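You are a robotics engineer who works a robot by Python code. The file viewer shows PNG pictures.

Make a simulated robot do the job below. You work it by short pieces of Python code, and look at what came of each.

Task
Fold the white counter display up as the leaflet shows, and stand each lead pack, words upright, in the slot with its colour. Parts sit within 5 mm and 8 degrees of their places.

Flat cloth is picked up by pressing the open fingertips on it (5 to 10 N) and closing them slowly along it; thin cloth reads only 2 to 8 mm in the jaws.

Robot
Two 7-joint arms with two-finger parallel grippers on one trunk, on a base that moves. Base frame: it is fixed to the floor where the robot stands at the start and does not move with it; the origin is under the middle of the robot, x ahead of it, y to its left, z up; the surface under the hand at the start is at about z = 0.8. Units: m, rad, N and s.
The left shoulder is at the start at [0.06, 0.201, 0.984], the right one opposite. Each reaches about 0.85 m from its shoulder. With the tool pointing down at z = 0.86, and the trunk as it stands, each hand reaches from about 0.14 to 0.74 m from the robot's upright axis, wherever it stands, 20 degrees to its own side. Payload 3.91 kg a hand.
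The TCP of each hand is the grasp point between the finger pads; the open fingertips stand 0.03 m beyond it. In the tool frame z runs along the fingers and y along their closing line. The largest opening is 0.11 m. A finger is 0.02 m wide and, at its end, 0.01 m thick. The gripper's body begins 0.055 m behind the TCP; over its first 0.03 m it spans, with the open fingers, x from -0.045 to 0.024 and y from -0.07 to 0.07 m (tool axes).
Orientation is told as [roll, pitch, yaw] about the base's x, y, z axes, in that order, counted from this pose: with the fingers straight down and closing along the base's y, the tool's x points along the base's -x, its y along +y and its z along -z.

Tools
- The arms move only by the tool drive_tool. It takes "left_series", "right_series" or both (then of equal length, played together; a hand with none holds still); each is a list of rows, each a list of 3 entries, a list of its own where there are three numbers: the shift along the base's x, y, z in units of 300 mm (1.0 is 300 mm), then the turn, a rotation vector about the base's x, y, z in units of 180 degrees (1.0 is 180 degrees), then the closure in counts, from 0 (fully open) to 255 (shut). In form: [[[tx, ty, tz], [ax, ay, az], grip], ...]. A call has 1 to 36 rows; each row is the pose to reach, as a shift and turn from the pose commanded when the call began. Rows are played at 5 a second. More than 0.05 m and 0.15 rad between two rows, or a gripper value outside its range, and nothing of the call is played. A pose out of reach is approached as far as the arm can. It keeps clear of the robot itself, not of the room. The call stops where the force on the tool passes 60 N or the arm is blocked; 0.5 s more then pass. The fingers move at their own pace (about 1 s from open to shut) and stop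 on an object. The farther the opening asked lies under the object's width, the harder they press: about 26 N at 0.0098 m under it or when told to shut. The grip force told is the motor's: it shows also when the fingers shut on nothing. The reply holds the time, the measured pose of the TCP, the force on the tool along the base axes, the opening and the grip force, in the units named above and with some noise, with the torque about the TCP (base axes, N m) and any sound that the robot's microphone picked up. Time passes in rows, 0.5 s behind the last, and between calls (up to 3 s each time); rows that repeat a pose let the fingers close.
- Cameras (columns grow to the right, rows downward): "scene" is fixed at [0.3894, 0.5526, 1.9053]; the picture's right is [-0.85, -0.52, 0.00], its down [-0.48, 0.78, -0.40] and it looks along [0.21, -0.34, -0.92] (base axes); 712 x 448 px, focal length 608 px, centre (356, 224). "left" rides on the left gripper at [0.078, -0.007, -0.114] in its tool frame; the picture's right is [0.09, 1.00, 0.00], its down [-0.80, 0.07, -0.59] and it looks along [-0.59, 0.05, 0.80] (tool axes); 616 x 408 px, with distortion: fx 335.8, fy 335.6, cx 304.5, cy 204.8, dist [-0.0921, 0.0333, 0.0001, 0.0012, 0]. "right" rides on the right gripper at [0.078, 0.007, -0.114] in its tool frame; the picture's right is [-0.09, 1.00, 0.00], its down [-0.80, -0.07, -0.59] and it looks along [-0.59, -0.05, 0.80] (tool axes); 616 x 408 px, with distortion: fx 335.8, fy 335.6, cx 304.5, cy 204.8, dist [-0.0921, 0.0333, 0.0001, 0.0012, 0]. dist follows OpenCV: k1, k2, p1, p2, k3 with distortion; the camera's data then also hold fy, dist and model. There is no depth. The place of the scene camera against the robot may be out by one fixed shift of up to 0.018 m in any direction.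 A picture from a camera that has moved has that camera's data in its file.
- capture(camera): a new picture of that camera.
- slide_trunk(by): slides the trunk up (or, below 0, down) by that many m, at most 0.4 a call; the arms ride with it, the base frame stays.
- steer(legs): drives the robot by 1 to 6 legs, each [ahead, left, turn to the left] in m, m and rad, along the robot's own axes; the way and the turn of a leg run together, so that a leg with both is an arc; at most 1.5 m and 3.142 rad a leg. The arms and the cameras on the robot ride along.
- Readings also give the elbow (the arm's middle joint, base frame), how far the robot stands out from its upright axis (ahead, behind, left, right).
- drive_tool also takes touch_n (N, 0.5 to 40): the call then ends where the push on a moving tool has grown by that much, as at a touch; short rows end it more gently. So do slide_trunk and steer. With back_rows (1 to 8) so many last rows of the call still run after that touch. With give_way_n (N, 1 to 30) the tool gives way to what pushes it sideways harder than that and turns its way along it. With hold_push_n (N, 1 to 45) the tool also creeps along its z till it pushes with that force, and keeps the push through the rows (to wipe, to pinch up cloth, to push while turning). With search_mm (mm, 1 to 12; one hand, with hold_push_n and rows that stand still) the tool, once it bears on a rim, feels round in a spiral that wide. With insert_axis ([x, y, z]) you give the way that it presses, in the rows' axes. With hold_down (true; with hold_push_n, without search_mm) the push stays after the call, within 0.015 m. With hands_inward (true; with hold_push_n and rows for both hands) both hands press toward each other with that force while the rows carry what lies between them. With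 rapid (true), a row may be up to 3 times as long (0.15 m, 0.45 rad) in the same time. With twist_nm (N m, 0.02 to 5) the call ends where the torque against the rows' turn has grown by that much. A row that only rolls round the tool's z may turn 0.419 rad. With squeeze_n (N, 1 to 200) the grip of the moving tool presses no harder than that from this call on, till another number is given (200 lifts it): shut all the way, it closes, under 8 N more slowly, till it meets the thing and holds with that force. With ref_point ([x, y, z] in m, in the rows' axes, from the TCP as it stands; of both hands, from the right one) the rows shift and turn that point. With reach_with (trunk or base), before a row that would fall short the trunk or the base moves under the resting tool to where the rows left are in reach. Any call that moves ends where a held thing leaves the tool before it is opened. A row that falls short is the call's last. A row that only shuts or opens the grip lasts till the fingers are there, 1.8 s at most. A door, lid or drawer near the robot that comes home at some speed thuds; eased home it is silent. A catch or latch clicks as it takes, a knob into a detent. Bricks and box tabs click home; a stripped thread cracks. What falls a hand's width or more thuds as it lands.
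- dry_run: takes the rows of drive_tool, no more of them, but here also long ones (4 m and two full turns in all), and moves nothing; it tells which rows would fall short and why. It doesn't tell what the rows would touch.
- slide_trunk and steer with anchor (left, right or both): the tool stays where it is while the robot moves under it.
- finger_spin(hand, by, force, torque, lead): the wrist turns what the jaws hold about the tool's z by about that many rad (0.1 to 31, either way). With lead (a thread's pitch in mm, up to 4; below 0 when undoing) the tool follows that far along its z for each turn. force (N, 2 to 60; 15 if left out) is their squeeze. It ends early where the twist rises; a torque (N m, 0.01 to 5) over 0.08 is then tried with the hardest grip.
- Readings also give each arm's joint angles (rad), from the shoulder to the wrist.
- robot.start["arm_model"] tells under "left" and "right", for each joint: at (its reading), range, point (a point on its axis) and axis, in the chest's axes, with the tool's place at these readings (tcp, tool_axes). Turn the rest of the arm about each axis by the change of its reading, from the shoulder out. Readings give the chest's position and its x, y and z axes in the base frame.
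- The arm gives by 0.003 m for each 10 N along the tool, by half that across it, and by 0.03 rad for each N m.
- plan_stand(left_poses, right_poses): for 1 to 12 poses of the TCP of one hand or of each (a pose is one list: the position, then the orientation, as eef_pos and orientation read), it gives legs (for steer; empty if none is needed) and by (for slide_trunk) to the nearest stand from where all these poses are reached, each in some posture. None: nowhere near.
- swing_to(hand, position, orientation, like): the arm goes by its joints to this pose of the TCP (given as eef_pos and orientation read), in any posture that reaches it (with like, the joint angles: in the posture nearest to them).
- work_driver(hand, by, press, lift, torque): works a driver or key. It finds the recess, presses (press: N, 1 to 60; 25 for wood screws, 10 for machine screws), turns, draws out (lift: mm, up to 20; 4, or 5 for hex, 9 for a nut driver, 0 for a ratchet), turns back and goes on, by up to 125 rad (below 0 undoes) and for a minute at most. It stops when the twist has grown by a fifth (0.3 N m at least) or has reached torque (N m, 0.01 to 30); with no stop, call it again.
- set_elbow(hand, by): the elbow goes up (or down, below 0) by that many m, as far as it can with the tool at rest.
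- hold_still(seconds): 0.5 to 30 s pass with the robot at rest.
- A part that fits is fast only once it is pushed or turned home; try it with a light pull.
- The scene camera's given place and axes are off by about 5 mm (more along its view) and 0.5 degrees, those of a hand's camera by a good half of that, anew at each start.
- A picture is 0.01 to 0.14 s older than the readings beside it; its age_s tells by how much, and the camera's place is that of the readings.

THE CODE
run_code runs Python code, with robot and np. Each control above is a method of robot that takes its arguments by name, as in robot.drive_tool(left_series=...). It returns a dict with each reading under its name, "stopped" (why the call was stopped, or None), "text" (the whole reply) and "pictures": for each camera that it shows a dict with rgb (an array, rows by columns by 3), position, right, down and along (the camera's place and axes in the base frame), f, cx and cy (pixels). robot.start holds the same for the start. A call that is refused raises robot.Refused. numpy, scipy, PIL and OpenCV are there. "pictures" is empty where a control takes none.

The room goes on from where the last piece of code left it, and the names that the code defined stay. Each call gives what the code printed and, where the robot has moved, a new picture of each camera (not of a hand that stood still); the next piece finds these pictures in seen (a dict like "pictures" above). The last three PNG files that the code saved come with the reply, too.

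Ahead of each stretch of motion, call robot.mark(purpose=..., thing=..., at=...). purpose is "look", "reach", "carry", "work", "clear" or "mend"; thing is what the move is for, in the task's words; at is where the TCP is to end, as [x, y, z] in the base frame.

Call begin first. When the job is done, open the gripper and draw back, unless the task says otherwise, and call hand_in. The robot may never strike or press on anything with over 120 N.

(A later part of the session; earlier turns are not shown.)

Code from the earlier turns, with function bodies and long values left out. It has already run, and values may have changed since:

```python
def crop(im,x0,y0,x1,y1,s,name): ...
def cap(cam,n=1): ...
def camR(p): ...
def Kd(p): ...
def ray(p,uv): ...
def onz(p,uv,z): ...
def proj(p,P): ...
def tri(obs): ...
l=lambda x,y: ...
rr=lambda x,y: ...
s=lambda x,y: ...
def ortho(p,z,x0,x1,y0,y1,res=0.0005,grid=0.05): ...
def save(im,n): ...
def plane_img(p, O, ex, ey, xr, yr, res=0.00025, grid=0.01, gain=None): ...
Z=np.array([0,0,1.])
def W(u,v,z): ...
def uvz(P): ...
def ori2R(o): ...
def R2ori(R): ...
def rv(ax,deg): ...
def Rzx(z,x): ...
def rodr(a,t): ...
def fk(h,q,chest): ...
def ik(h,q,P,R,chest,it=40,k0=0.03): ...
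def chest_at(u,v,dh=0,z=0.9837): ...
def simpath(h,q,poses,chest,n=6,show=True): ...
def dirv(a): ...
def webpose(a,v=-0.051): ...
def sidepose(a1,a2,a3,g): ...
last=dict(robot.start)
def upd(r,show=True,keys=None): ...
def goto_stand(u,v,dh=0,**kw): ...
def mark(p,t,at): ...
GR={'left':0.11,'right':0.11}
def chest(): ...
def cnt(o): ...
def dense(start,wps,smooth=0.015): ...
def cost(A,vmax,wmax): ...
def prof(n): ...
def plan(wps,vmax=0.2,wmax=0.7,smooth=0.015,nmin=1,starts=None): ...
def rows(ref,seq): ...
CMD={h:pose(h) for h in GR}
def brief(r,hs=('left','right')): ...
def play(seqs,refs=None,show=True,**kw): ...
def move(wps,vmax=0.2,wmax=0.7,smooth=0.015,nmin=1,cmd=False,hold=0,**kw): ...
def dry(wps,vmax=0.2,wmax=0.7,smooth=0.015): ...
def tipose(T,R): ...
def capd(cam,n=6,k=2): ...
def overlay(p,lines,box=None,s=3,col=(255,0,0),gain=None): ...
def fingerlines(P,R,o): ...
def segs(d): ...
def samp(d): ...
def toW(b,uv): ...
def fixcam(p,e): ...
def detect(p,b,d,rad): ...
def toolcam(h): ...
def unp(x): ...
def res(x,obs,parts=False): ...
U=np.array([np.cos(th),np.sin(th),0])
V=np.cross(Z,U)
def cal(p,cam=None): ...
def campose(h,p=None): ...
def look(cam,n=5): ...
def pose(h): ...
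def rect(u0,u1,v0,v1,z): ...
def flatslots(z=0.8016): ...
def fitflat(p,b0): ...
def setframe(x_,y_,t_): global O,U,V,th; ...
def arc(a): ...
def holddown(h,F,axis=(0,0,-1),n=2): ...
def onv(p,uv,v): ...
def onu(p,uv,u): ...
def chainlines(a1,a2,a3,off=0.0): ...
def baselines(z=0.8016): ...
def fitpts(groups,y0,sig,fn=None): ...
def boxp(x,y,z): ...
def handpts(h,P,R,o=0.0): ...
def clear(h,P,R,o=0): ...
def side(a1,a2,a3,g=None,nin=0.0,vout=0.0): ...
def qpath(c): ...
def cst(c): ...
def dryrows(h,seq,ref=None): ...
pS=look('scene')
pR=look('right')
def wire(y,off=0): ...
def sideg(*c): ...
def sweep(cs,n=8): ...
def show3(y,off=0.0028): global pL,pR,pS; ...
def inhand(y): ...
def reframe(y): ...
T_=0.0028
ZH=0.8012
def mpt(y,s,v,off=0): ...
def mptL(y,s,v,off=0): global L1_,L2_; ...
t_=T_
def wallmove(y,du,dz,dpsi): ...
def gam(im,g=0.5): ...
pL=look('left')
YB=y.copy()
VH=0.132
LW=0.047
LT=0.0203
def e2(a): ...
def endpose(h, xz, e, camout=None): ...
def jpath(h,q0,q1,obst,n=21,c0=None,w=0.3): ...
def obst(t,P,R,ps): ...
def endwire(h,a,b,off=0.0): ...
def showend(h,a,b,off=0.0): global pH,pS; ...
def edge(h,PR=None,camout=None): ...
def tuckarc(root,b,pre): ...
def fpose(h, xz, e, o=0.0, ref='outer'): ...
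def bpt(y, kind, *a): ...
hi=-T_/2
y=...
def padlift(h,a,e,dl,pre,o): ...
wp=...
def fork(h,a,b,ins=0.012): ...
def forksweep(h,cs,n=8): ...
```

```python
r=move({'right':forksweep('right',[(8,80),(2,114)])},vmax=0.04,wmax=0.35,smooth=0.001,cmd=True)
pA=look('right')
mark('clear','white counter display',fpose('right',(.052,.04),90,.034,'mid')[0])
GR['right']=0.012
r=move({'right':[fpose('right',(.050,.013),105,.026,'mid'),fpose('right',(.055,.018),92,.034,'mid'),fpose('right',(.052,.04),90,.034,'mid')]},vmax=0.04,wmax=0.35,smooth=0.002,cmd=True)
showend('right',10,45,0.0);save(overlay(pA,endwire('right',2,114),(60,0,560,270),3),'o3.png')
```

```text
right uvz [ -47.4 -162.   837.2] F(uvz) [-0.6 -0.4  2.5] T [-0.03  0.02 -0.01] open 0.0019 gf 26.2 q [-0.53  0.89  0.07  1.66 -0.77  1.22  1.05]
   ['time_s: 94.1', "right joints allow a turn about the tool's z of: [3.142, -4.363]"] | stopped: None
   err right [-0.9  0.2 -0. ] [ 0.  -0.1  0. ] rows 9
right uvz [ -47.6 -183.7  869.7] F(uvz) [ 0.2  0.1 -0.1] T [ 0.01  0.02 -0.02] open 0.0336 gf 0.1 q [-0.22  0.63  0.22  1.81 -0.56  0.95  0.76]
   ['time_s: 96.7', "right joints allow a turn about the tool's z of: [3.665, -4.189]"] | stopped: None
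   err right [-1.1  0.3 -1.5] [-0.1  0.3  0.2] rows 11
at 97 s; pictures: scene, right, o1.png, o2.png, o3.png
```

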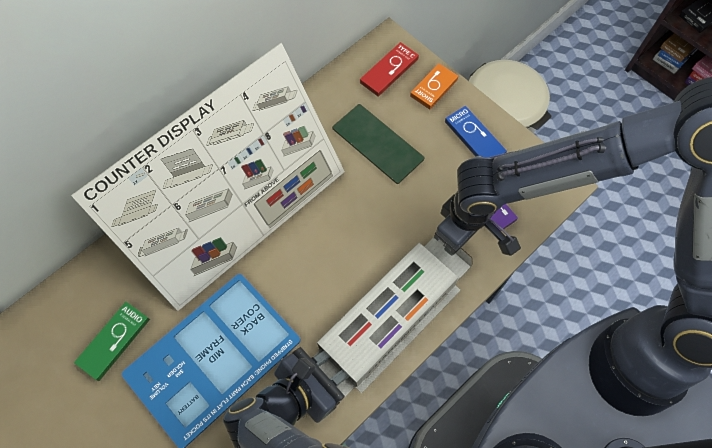

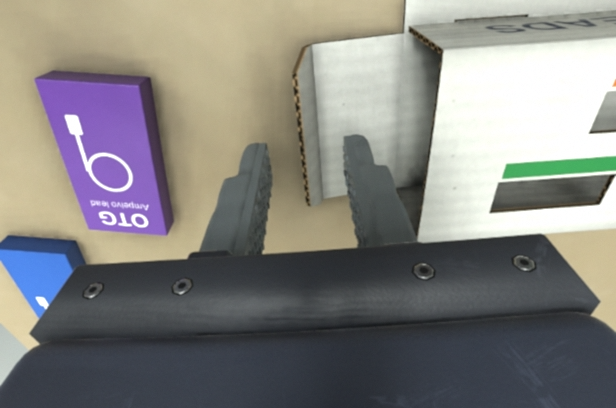

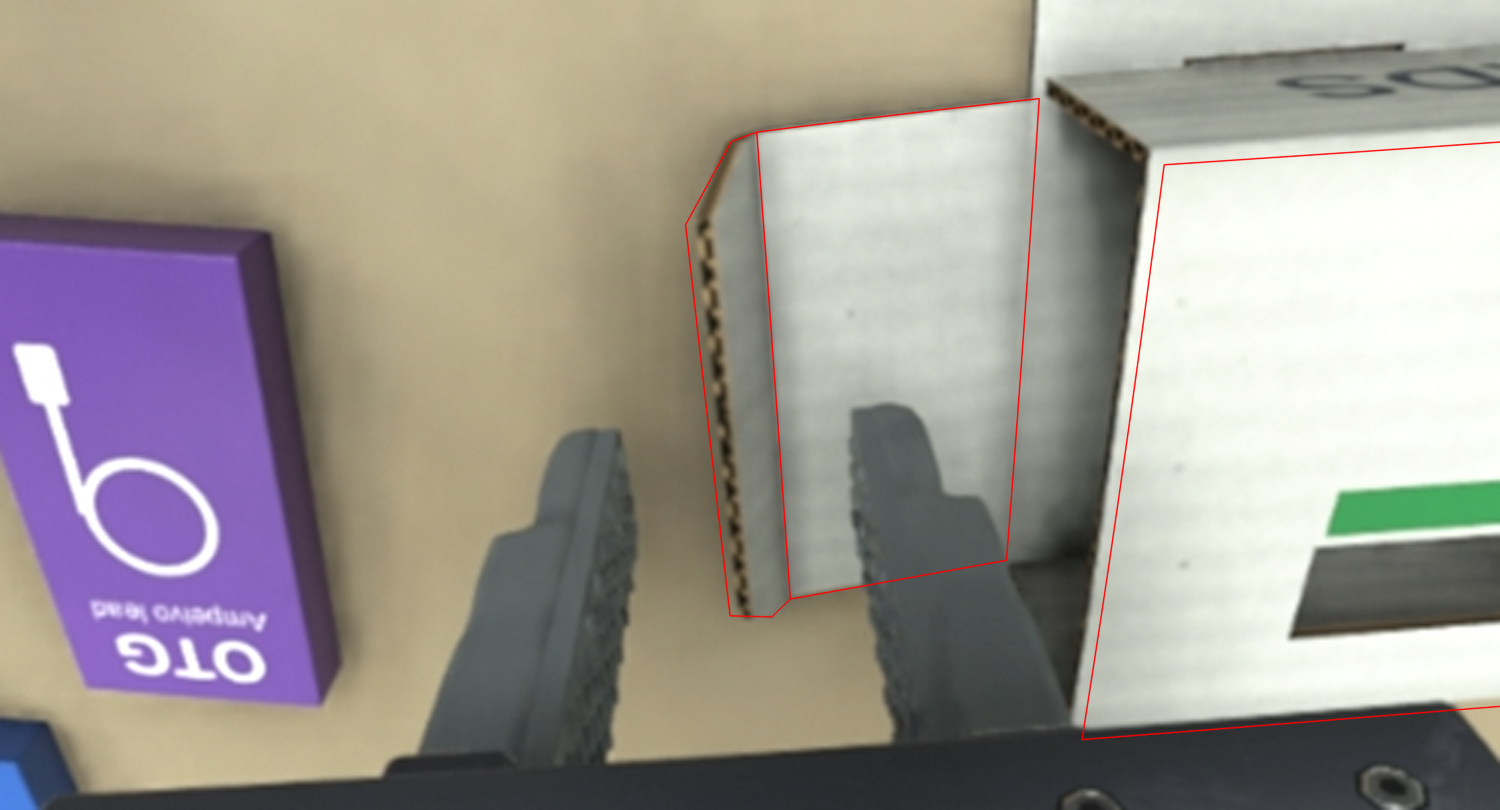

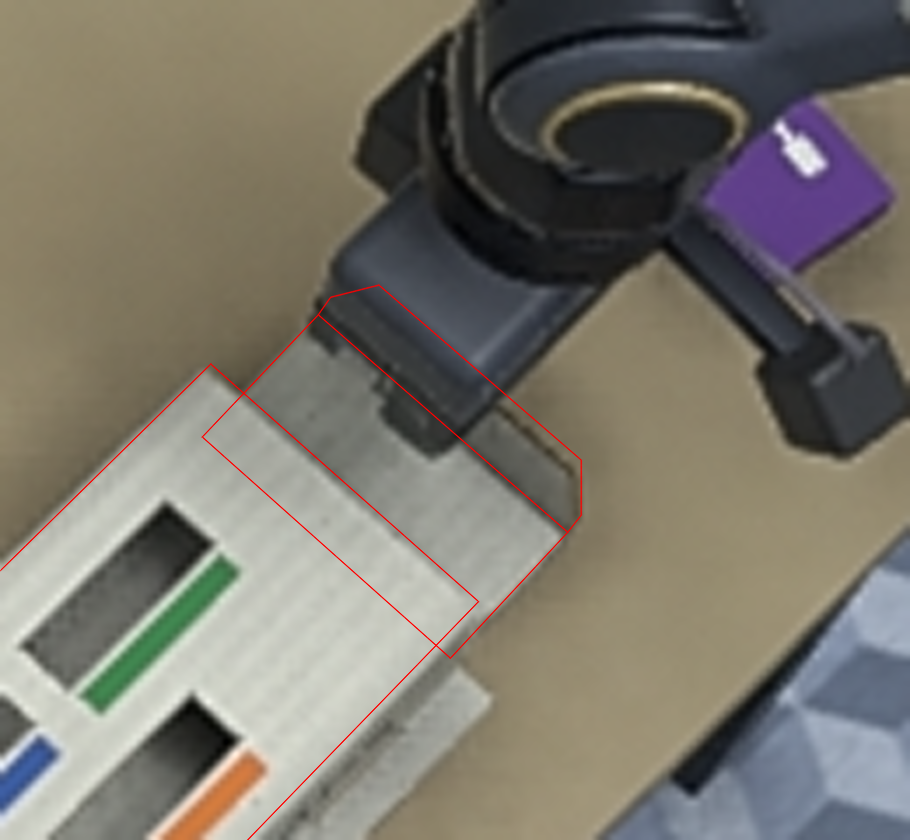

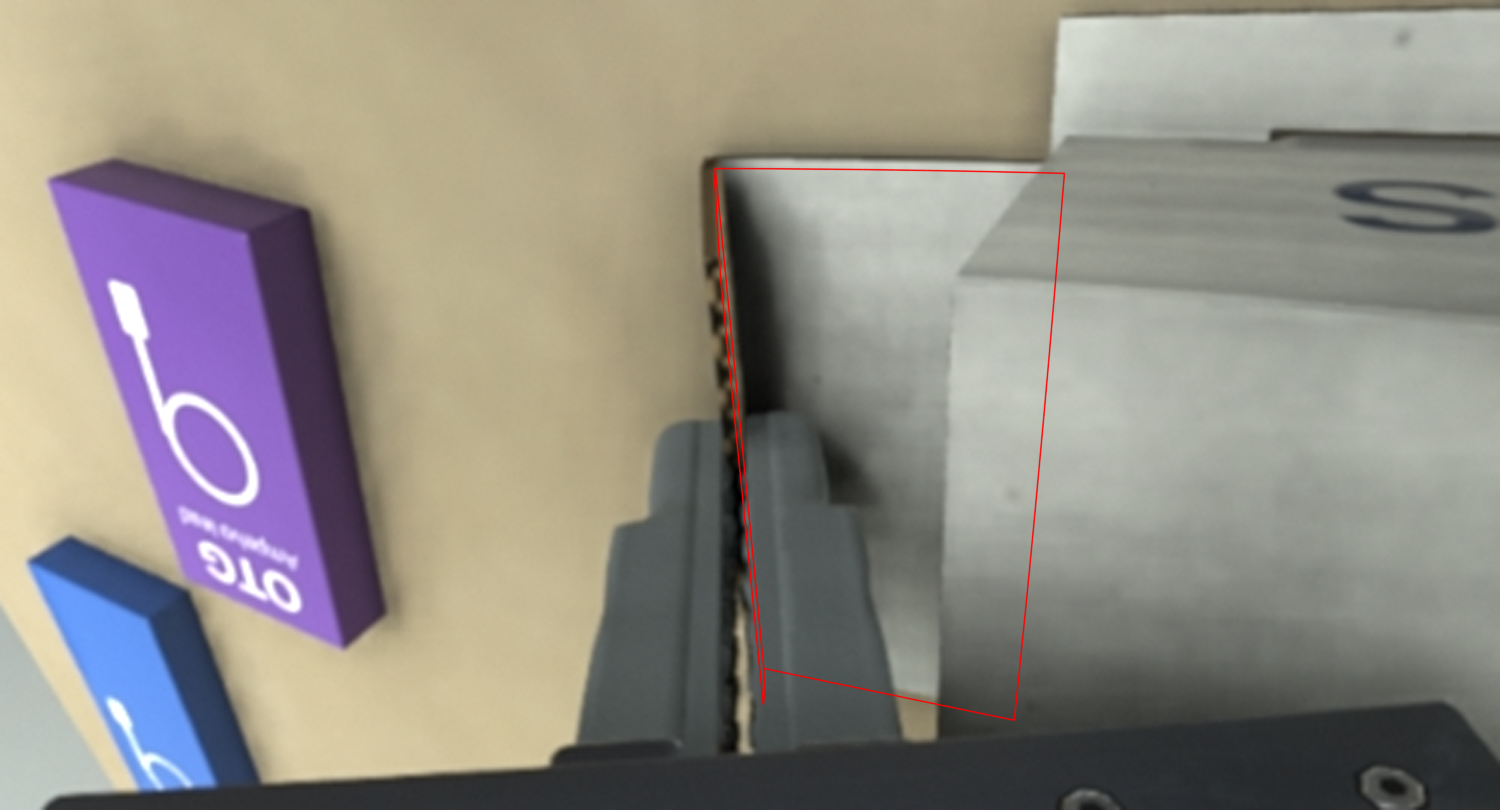

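```python
ZD=ZH+0.051+T_/2
Rdown=Rzx(-Z,-U)
Pd=W(-0.045,-0.06,ZD+0.03)
mark('reach','white counter display',Pd)
r=move({'right':[fpose('right',(.046,.066),90,.034,'mid'),(Pd+Z*0.016-V*0.015,Rdown,0.034),(Pd+Z*0.002,Rdown,0.034)]},vmax=0.12,smooth=0.005)
mark('work','white counter display',Pd)
r=holddown('right',22,n=4)
P,R=pose('left');print(uvz(P))
wpL=[(P+Z*0.004+V*0.006,R,0.03),(P+Z*0.022+V*0.05,R,0.03),fpose('left',(0.076,0.028),80,0.03),fpose('left',(0.072,0.004),90,0.03)]
s_=plan({'left':wpL},vmax=0.1,wmax=0.65,smooth=0.004)
for w in s_['left'][::2]:
    pts=uvz(np.vstack(list(handpts('left',*w).values())));print(np.round(uvz(w[0]+w[1][:,2]*.03),3),clear('left',*w),round(pts[:,1].min(),3))
r=dry({'left':wpL})
```

```text
right uvz [-42.7 -59.7 885.5] F(uvz) [-0.  -0.8  0.1] T [ 0.01  0.   -0.03] open 0.0336 gf 0.2 q [-0.46  0.81  0.27  1.58 -0.54  1.07  0.96]
   ['time_s: 99.0', "right joints allow a turn about the tool's z of: [3.142, -4.363]"] | stopped: None
   err right [ 2.3  0.3 -0.1] [ 0.2 -0.1  0.2] rows 9
left uvz [-45.  124.4 827.7] F(uvz) [ 0.6 -0.2 36. ] T [-0.77  0.13  0.  ] open 0.0302 gf 0.1 q [ 0.4   0.68 -0.18  1.76  0.71  1.21  0.58]
right uvz [-42.9 -59.1 882.4] F(uvz) [-0.5 -1.2 21. ] T [-0.11  0.02  0.2 ] open 0.0337 gf 0.1 q [-0.46  0.82  0.26  1.58 -0.55  1.05  0.96]
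   ['time_s: 99.9', "right joints allow a turn about the tool's z of: [3.142, -4.363]"] | stopped: None
[-0.045   0.1244  0.8277]
[-0.046  0.103  0.814] {'fing': 6, 'body': 39, 'bump': 29, 'cam': 135, 'wrist': 90} 0.097
[-0.046  0.134  0.827] {'fing': 19, 'body': 52, 'bump': 42, 'cam': 147, 'wrist': 103} 0.127
[-0.048  0.152  0.833] {'fing': 23, 'body': 59, 'bump': 52, 'cam': 157, 'wrist': 121} 0.143
[-0.05   0.158  0.832] {'fing': 21, 'body': 62, 'bump': 61, 'cam': 161, 'wrist': 140} 0.144
[-0.051  0.165  0.831] {'fing': 19, 'body': 66, 'bump': 71, 'cam': 163, 'wrist': 159} 0.146
[-0.051  0.171  0.831] {'fing': 19, 'body': 73, 'bump': 83, 'cam': 164, 'wrist': 176} 0.149
[-0.051  0.178  0.831] {'fing': 20, 'body': 82, 'bump': 96, 'cam': 164, 'wrist': 191} 0.154
[-0.049  0.185  0.831] {'fing': 22, 'body': 92, 'bump': 109, 'cam': 162, 'wrist': 203} 0.151
[-0.047  0.191  0.831] {'fing': 26, 'body': 102, 'bump': 122, 'cam': 159, 'wrist': 212} 0.15
[-0.047  0.19   0.81 ] {'fing': 9, 'body': 93, 'bump': 109, 'cam': 140, 'wrist': 195} 0.135
17 every row is in reach
at 100 s; pictures: scene, right
```

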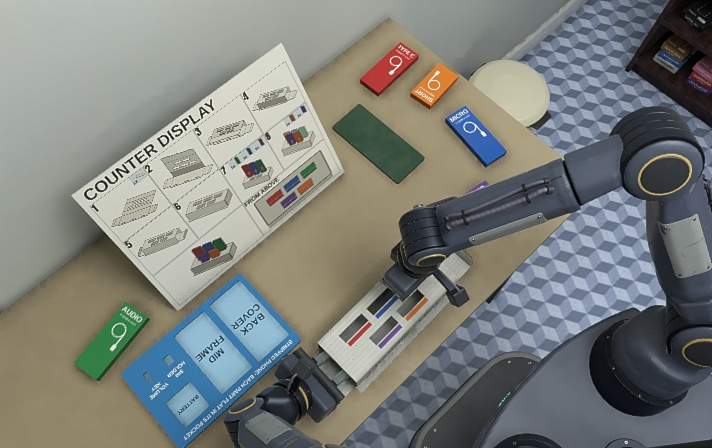

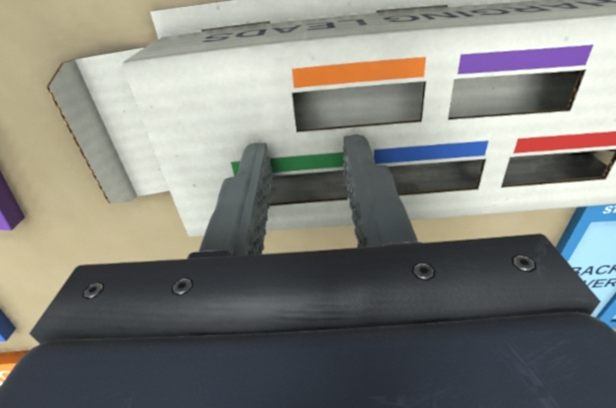

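```python
mark('reach','white counter display',wpL[-1][0])
P,R=pose('left')
r=play({'left':[(P+Z*0.004+V*0.002,R,0.03)]})
if last['left_contact_force'][2]>5:
    P,R=pose('left');r=play({'left':[(P+Z*(0.001+last['left_contact_force'][2]/3500)+V*0.002,R,0.03)]})
if last['left_contact_force'][2]<5:
    r=move({'left':wpL[1:]},vmax=0.1,wmax=0.65,smooth=0.004);brief(r,['right'])
showend('left',0,0,-0.0005)
```

```text
left uvz [-47.3 126.8 827.4] F(uvz) [ 0.5 -0.8 24.2] T [-0.48  0.12 -0.01] open 0.0303 gf 0.1 q [ 0.4   0.68 -0.18  1.76  0.71  1.21  0.58]
   ['time_s: 100.5', "left joints allow a turn about the tool's z of: [5.061, -2.618]"] | stopped: None
   err left [-2.3  0.4 -4.3] [ 0.5  0.1 -0. ] rows 1
left uvz [-46.4 129.3 828.2] F(uvz) [-0.  -0.8  6.1] T [-0.15 -0.01 -0.01] open 0.0303 gf 0.1 q [ 0.4   0.67 -0.19  1.77  0.7   1.2   0.59]
   ['time_s: 101.2', "left joints allow a turn about the tool's z of: [5.061, -2.618]"] | stopped: None
   err left [ 0.9  0.5 -7.1] [1.  0.1 0. ] rows 1
at 101 s; pictures: scene, left, o1.png, o2.png
```

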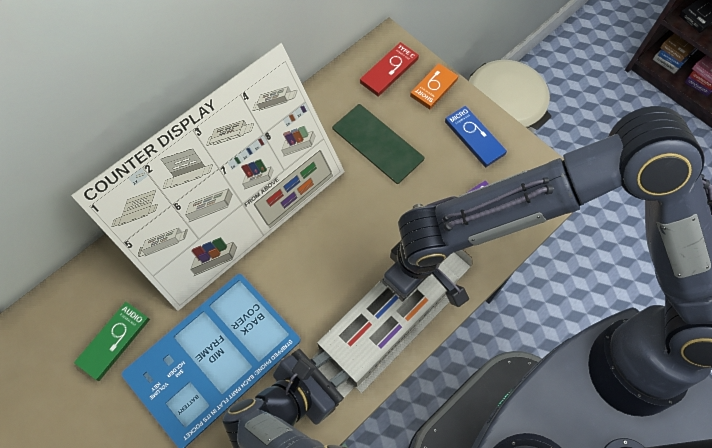

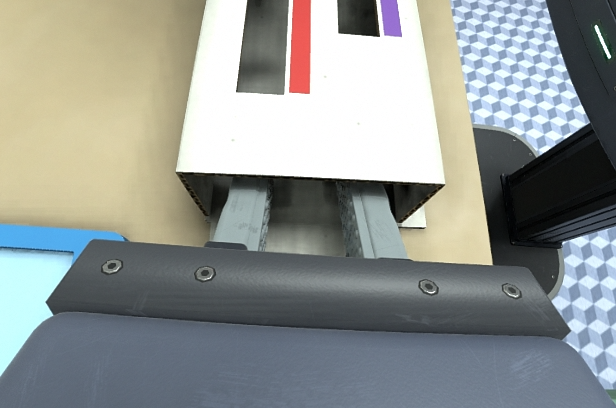

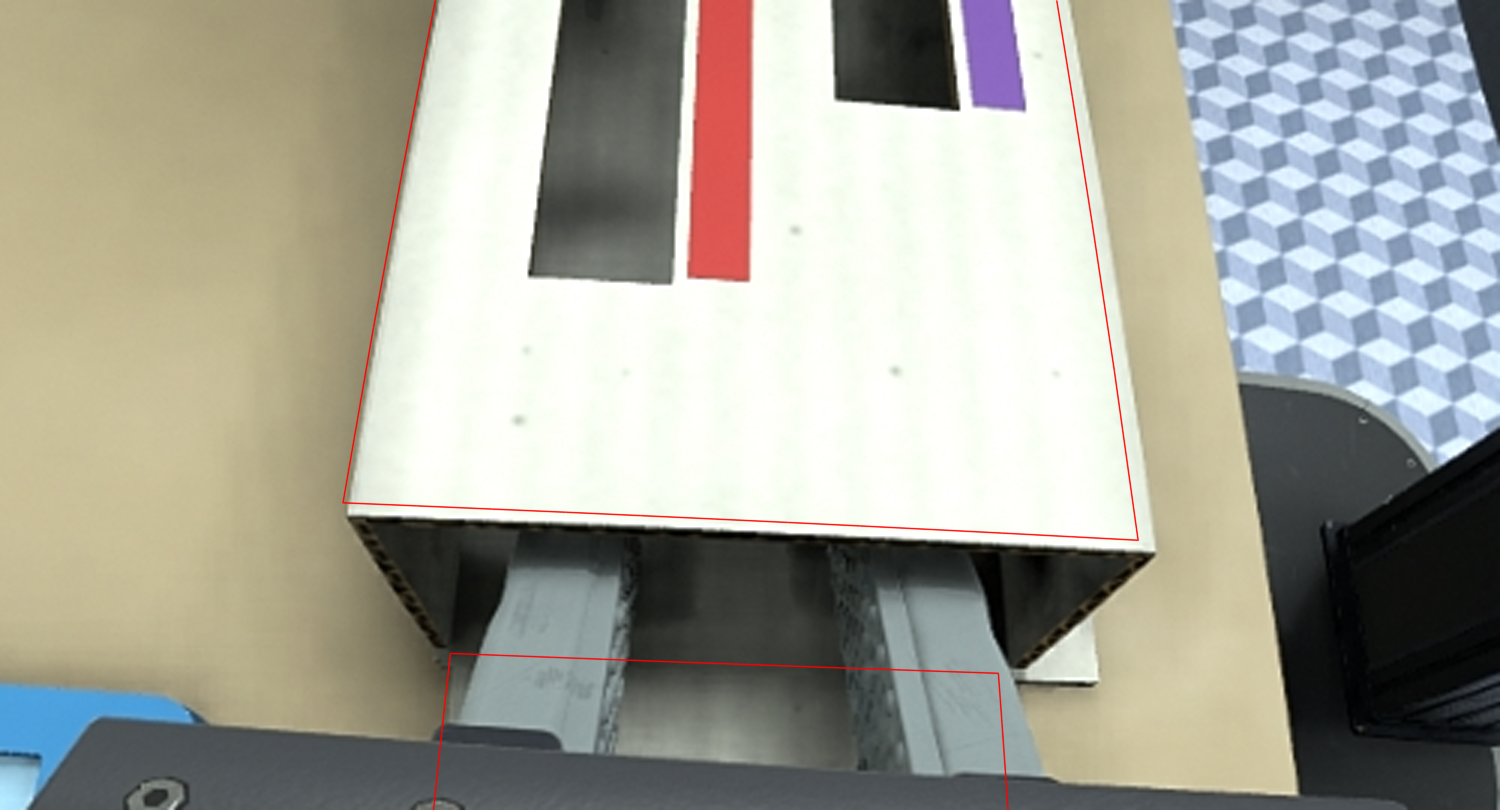

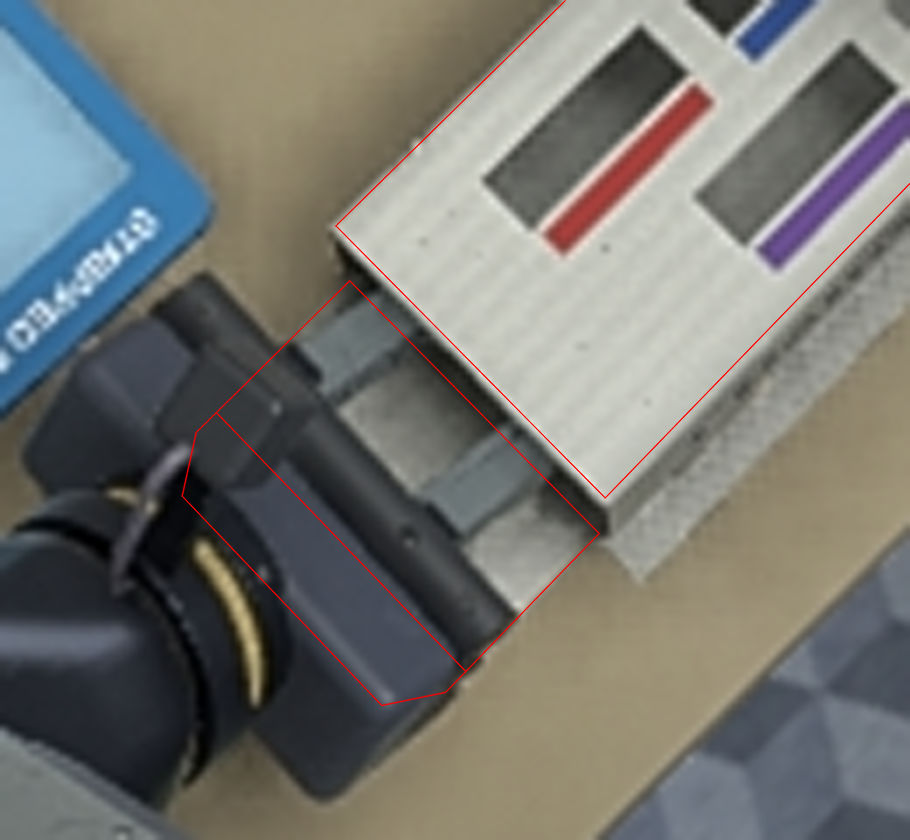

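```python
P,R=pose('left');CMD['left']=(P-Z*0.0023,R)
wpL2=[(P+Z*0.003+V*0.002,R,0.03)]+wpL[1:3]+[fpose('left',(0.073,0.006),90,0.03)]
r=move({'left':wpL2},vmax=0.1,wmax=0.65,smooth=0.002,cmd=True);brief(r,['right'])
showend('left',0,0,-0.0005)
```

```text
left uvz [-47.8 190.  837.6] F(uvz) [-0.3  0.   0.2] T [-0.01  0.03 -0.02] open 0.0303 gf 0.0 q [ 0.03  0.42 -0.22  1.94 -0.37  0.74  0.09]
   ['time_s: 106.4', "left joints allow a turn about the tool's z of: [3.491, -4.014]"] | stopped: None
   err left [-1.3 -0.   0.4] [-0.  -0.4  0.1] rows 20
right uvz [-43.  -59.  882.5] F(uvz) [-2.6 -2.4 22.6] T [-0.08  0.09  0.02] open 0.0337 gf 0.0 q [-0.46  0.82  0.26  1.58 -0.54  1.05  0.96]
   ['time_s: 106.4', "left joints allow a turn about the tool's z of: [3.491, -4.014]"] | stopped: None
at 106 s; pictures: scene, left, o1.png, o2.png
```

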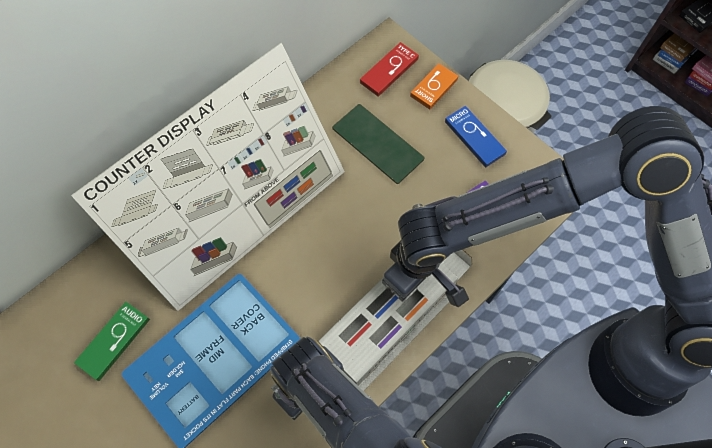

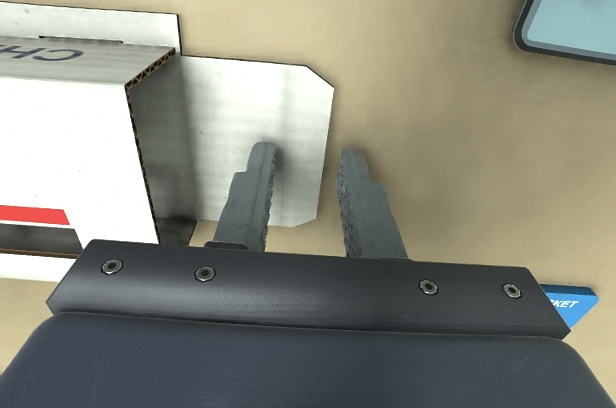

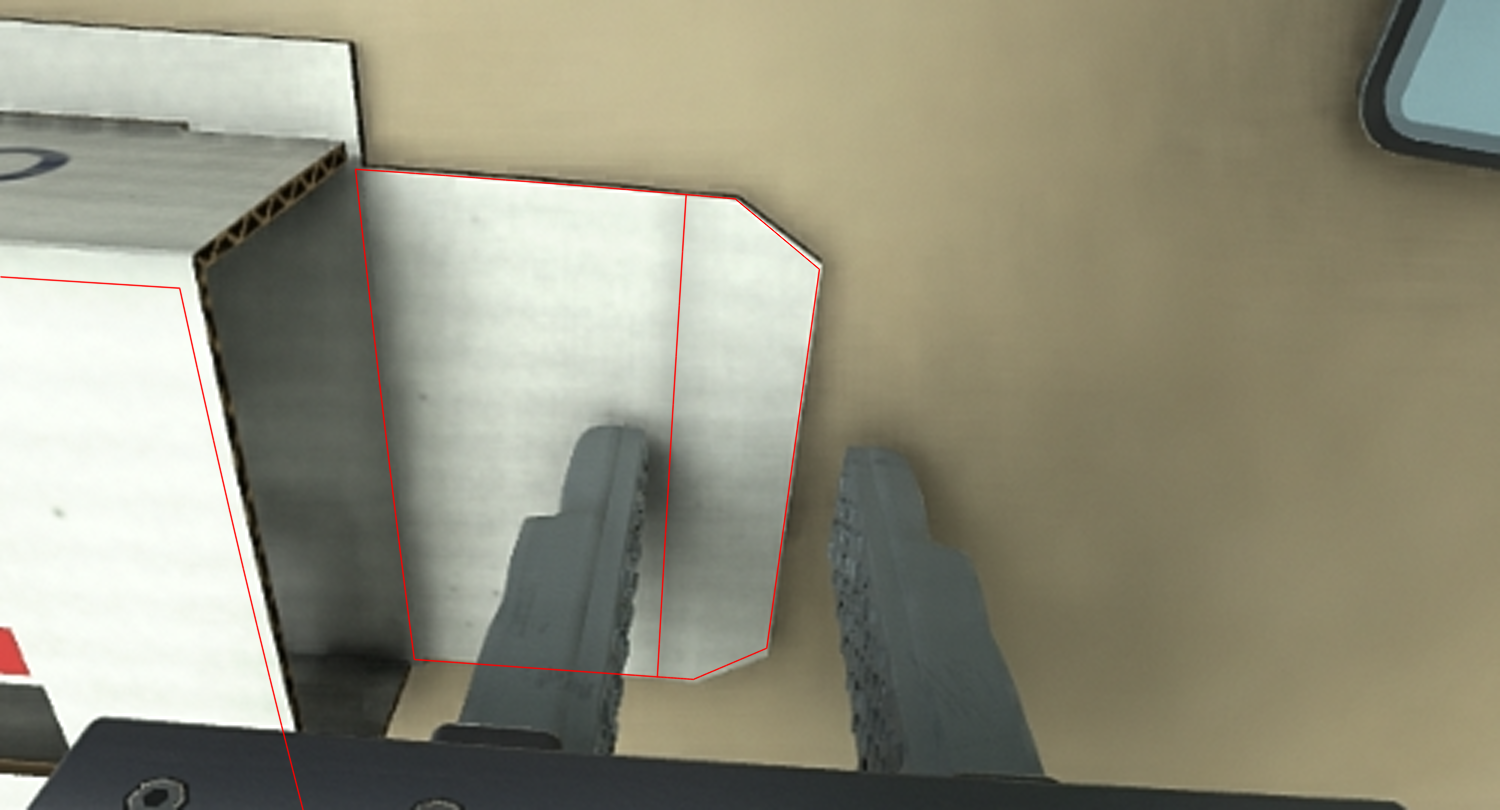

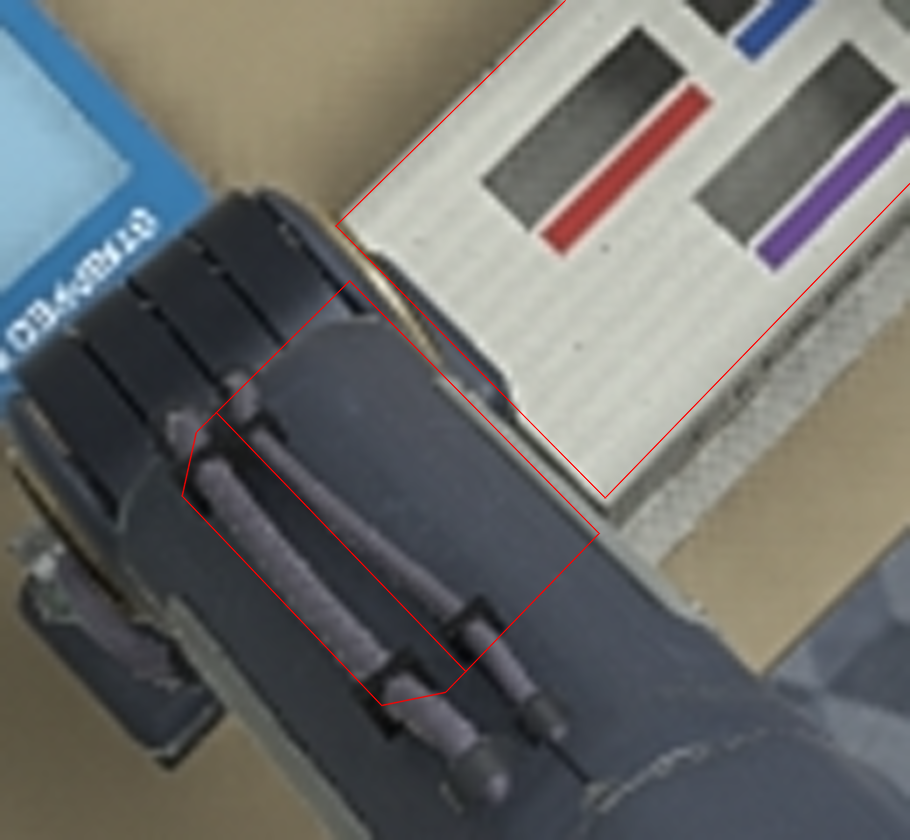

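```python
def padedge(h,side_=1):
    P,R=pose(h);g=1 if h=='left' else -1
    q=uvz(P+R[:,2]*0.03+R[:,1]*g*side_*last[h+'_opening']/2);return np.array([g*q[1]-VH,q[2]-ZH])
r=move({'left':[fpose('left',(0.0715,0.002),84,0.042),fpose('left',(0.071,-0.003),84,0.042)]},vmax=0.008,wmax=0.15,smooth=0,touch_n=3)
e0=padedge('left');print(e0)
r=move({'left':[fpose('left',(0.064,e0[1]),84,0.042)]},vmax=0.006,smooth=0,touch_n=4)
e1=padedge('left');print(e1);brief(r,['right'])
showend('left',0,0,-0.0005)
```

```text
left uvz [-45.7 186.3 833.5] F(uvz) [ 0.5 -0.8  0.7] T [-0.01 -0.02  0.  ] open 0.0431 gf 0.0 q [ 0.12  0.43 -0.16  1.92 -0.25  0.74 -0.04]
   ['time_s: 108.5', "left joints allow a turn about the tool's z of: [3.665, -4.014]", "stopped in row 8 (left hand): the force on the tool changed by as much as was asked; the commanded pose now lies on the row's line, as far along as the tool got"] | stopped: stopped in row 8 (left hand): the force on the tool changed by as much as was asked; the commanded pose now lies on the row's line, as far along as the tool got
   err left [0.8 1.1 3.2] [-0.1 -0.3  0. ] rows 9
[0.0726 0.0001]
left uvz [-46.6 180.4 833. ] F(uvz) [ 0.1 -0.6  1.1] T [0.04 0.02 0.02] open 0.0431 gf 0.1 q [ 0.11  0.43 -0.16  1.93 -0.26  0.73 -0.02]
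   ['time_s: 110.7', "left joints allow a turn about the tool's z of: [3.665, -4.014]", "stopped in row 9 (left hand): the force on the tool changed by as much as was asked; the commanded pose now lies on the row's line, as far along as the tool got"] | stopped: stopped in row 9 (left hand): the force on the tool changed by as much as was asked; the commanded pose now lies on the row's line, as far along as the tool got
   err left [-0.1  2.2 -0.3] [ 0.3 -0.2  0.1] rows 9
[ 0.0669 -0.0002]
right uvz [-42.7 -58.7 882.8] F(uvz) [-3.  -1.3 22.7] T [-0.13  0.06  0.05] open 0.0337 gf 0.7 q [-0.46  0.82  0.26  1.58 -0.54  1.05  0.96]
   ['time_s: 110.7', "left joints allow a turn about the tool's z of: [3.665, -4.014]", "stopped in row 9 (left hand): the force on the tool changed by as much as was asked; the commanded pose now lies on the row's line, as far along as the tool got"] | stopped: stopped in row 9 (left hand): the force on the tool changed by as much as was asked; the commanded pose now lies on the row's line, as far along as the tool got
at 111 s; pictures: scene, left, o1.png, o2.png
```

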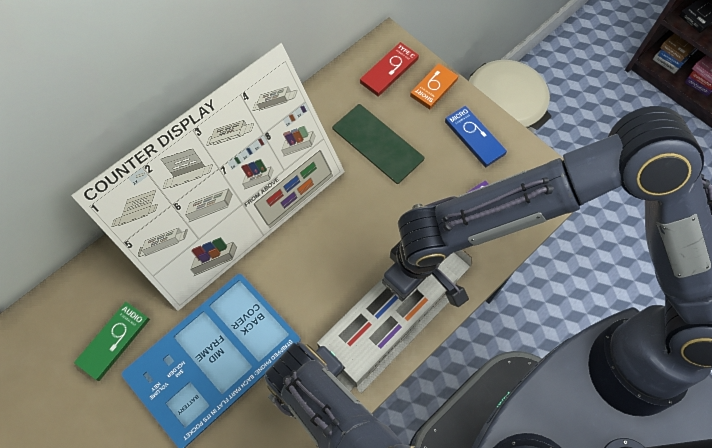

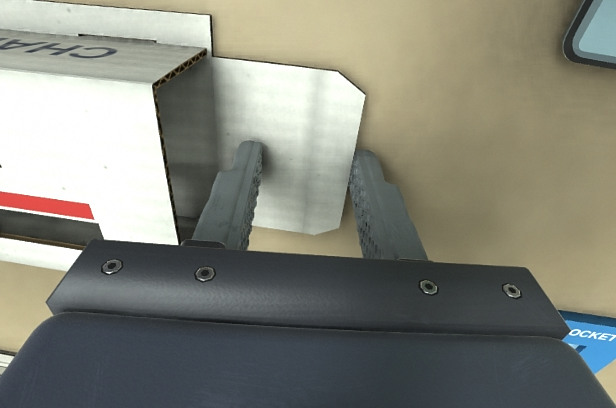

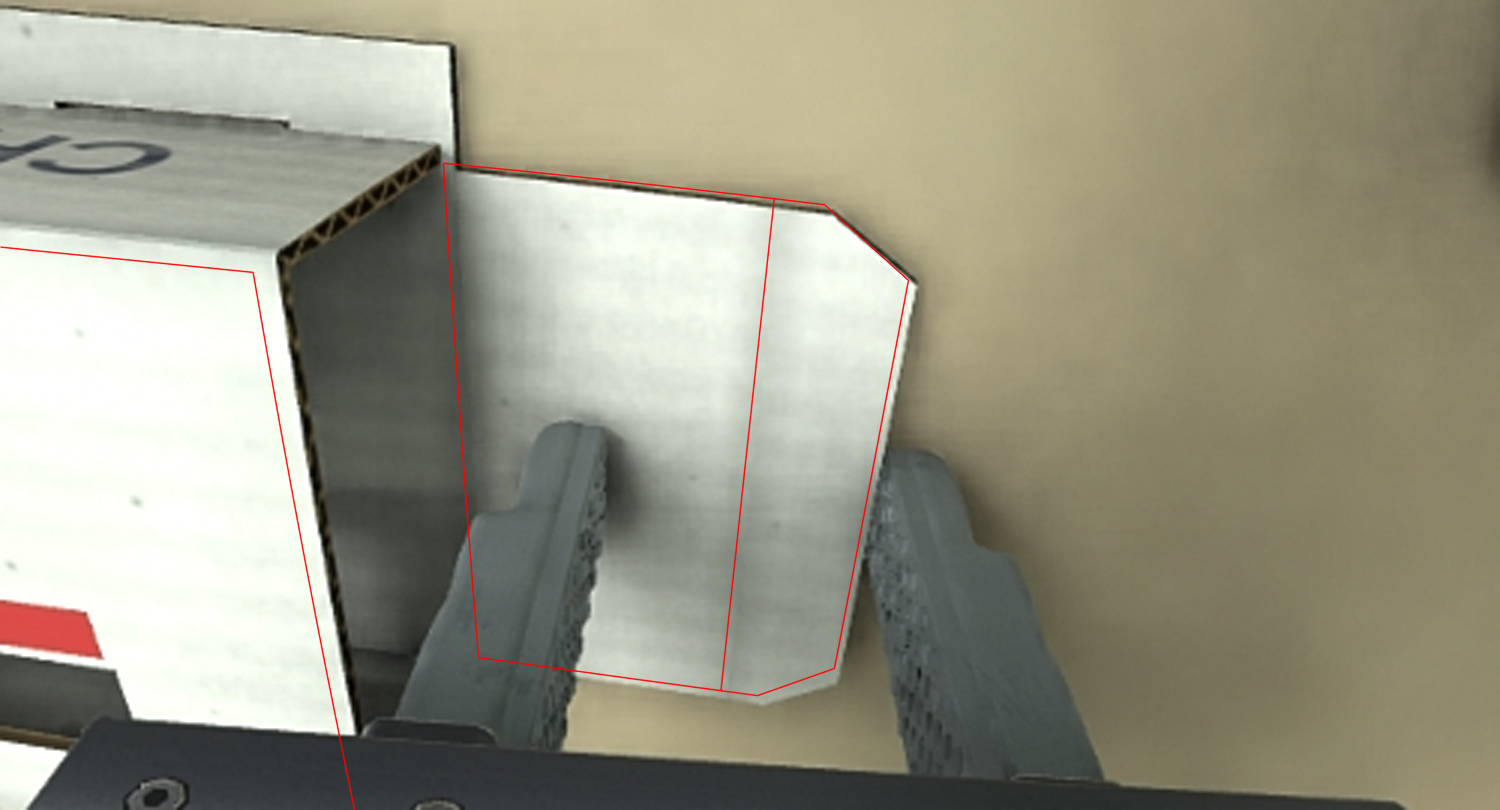

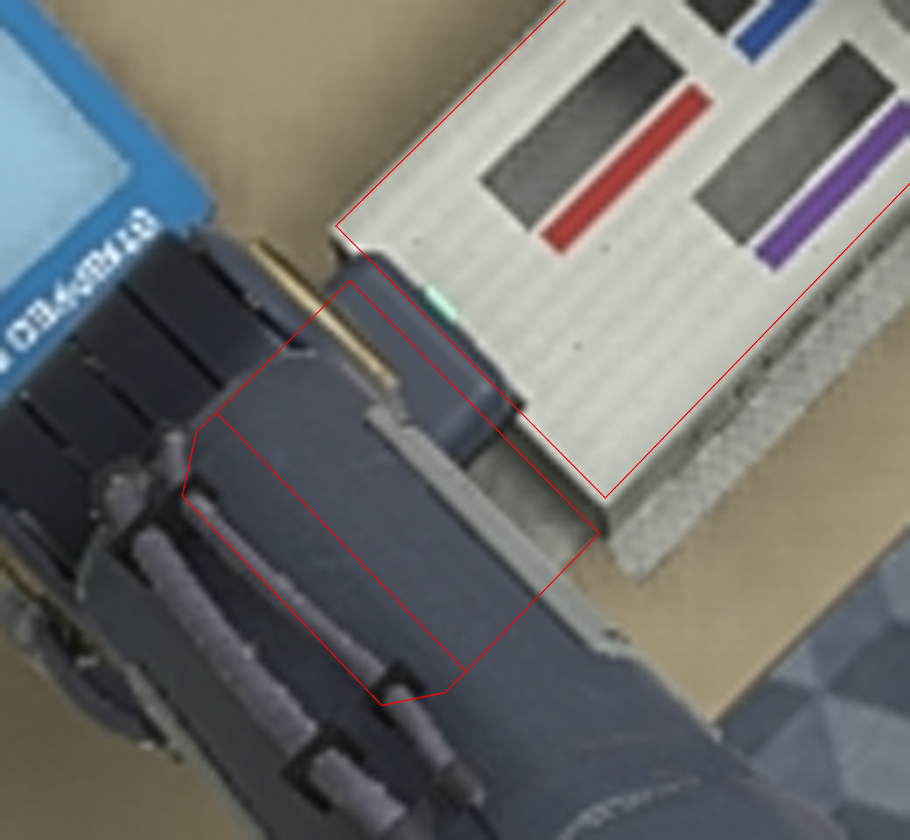

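```python
mark('work','white counter display',fork('left',2,114)[0])
r0=e1[0]-0.0024
seq=[fpose('left',(e1[0]-0.002,e1[1]),84,0.042)]+[fpose('left',r0*e2(a)+[0,e1[1]],e,0.042) for a,e in [(1,84),(3,84),(6,84),(10,83),(15,81),(20,79),(25,76),(29,74),(31,73)]]
r=play({'left':seq});pA=look('left')
r=move({'left':[fpose('left',(.066,.034),72,.036),fpose('left',(.075,.022),70,.03),fpose('left',(.073,.008),70,.03)]},vmax=0.05,smooth=0.002,cmd=True)
showend('left',9,0,-0.0005);save(overlay(pA,endwire('left',31,0),(60,0,560,270),3),'o3.png')
```

```text
left uvz [-45.9 178.  868.6] F(uvz) [1.  3.8 0.8] T [ 0.16 -0.02  0.02] open 0.0416 gf 2.0 q [ 0.25  0.36 -0.07  1.86 -0.04  0.89 -0.25]
   ['time_s: 112.9', "left joints allow a turn about the tool's z of: [3.665, -4.189]"] | stopped: None
   err left [ 0.6  2.  -0.5] [ 0.2  0.2 -0.1] rows 10
left uvz [-45.7 201.7 842.3] F(uvz) [ 0.1 -0.3  0.6] T [0.02 0.01 0.01] open 0.0312 gf 0.1 q [ 0.36  0.43 -0.06  1.83  0.04  0.88 -0.4 ]
   ['time_s: 114.8', "left joints allow a turn about the tool's z of: [3.491, -4.189]"] | stopped: None
   err left [ 0.8  0.5 -0.2] [-0.2  0.3 -0.2] rows 7
at 115 s; pictures: scene, left, o1.png, o2.png, o3.png
```

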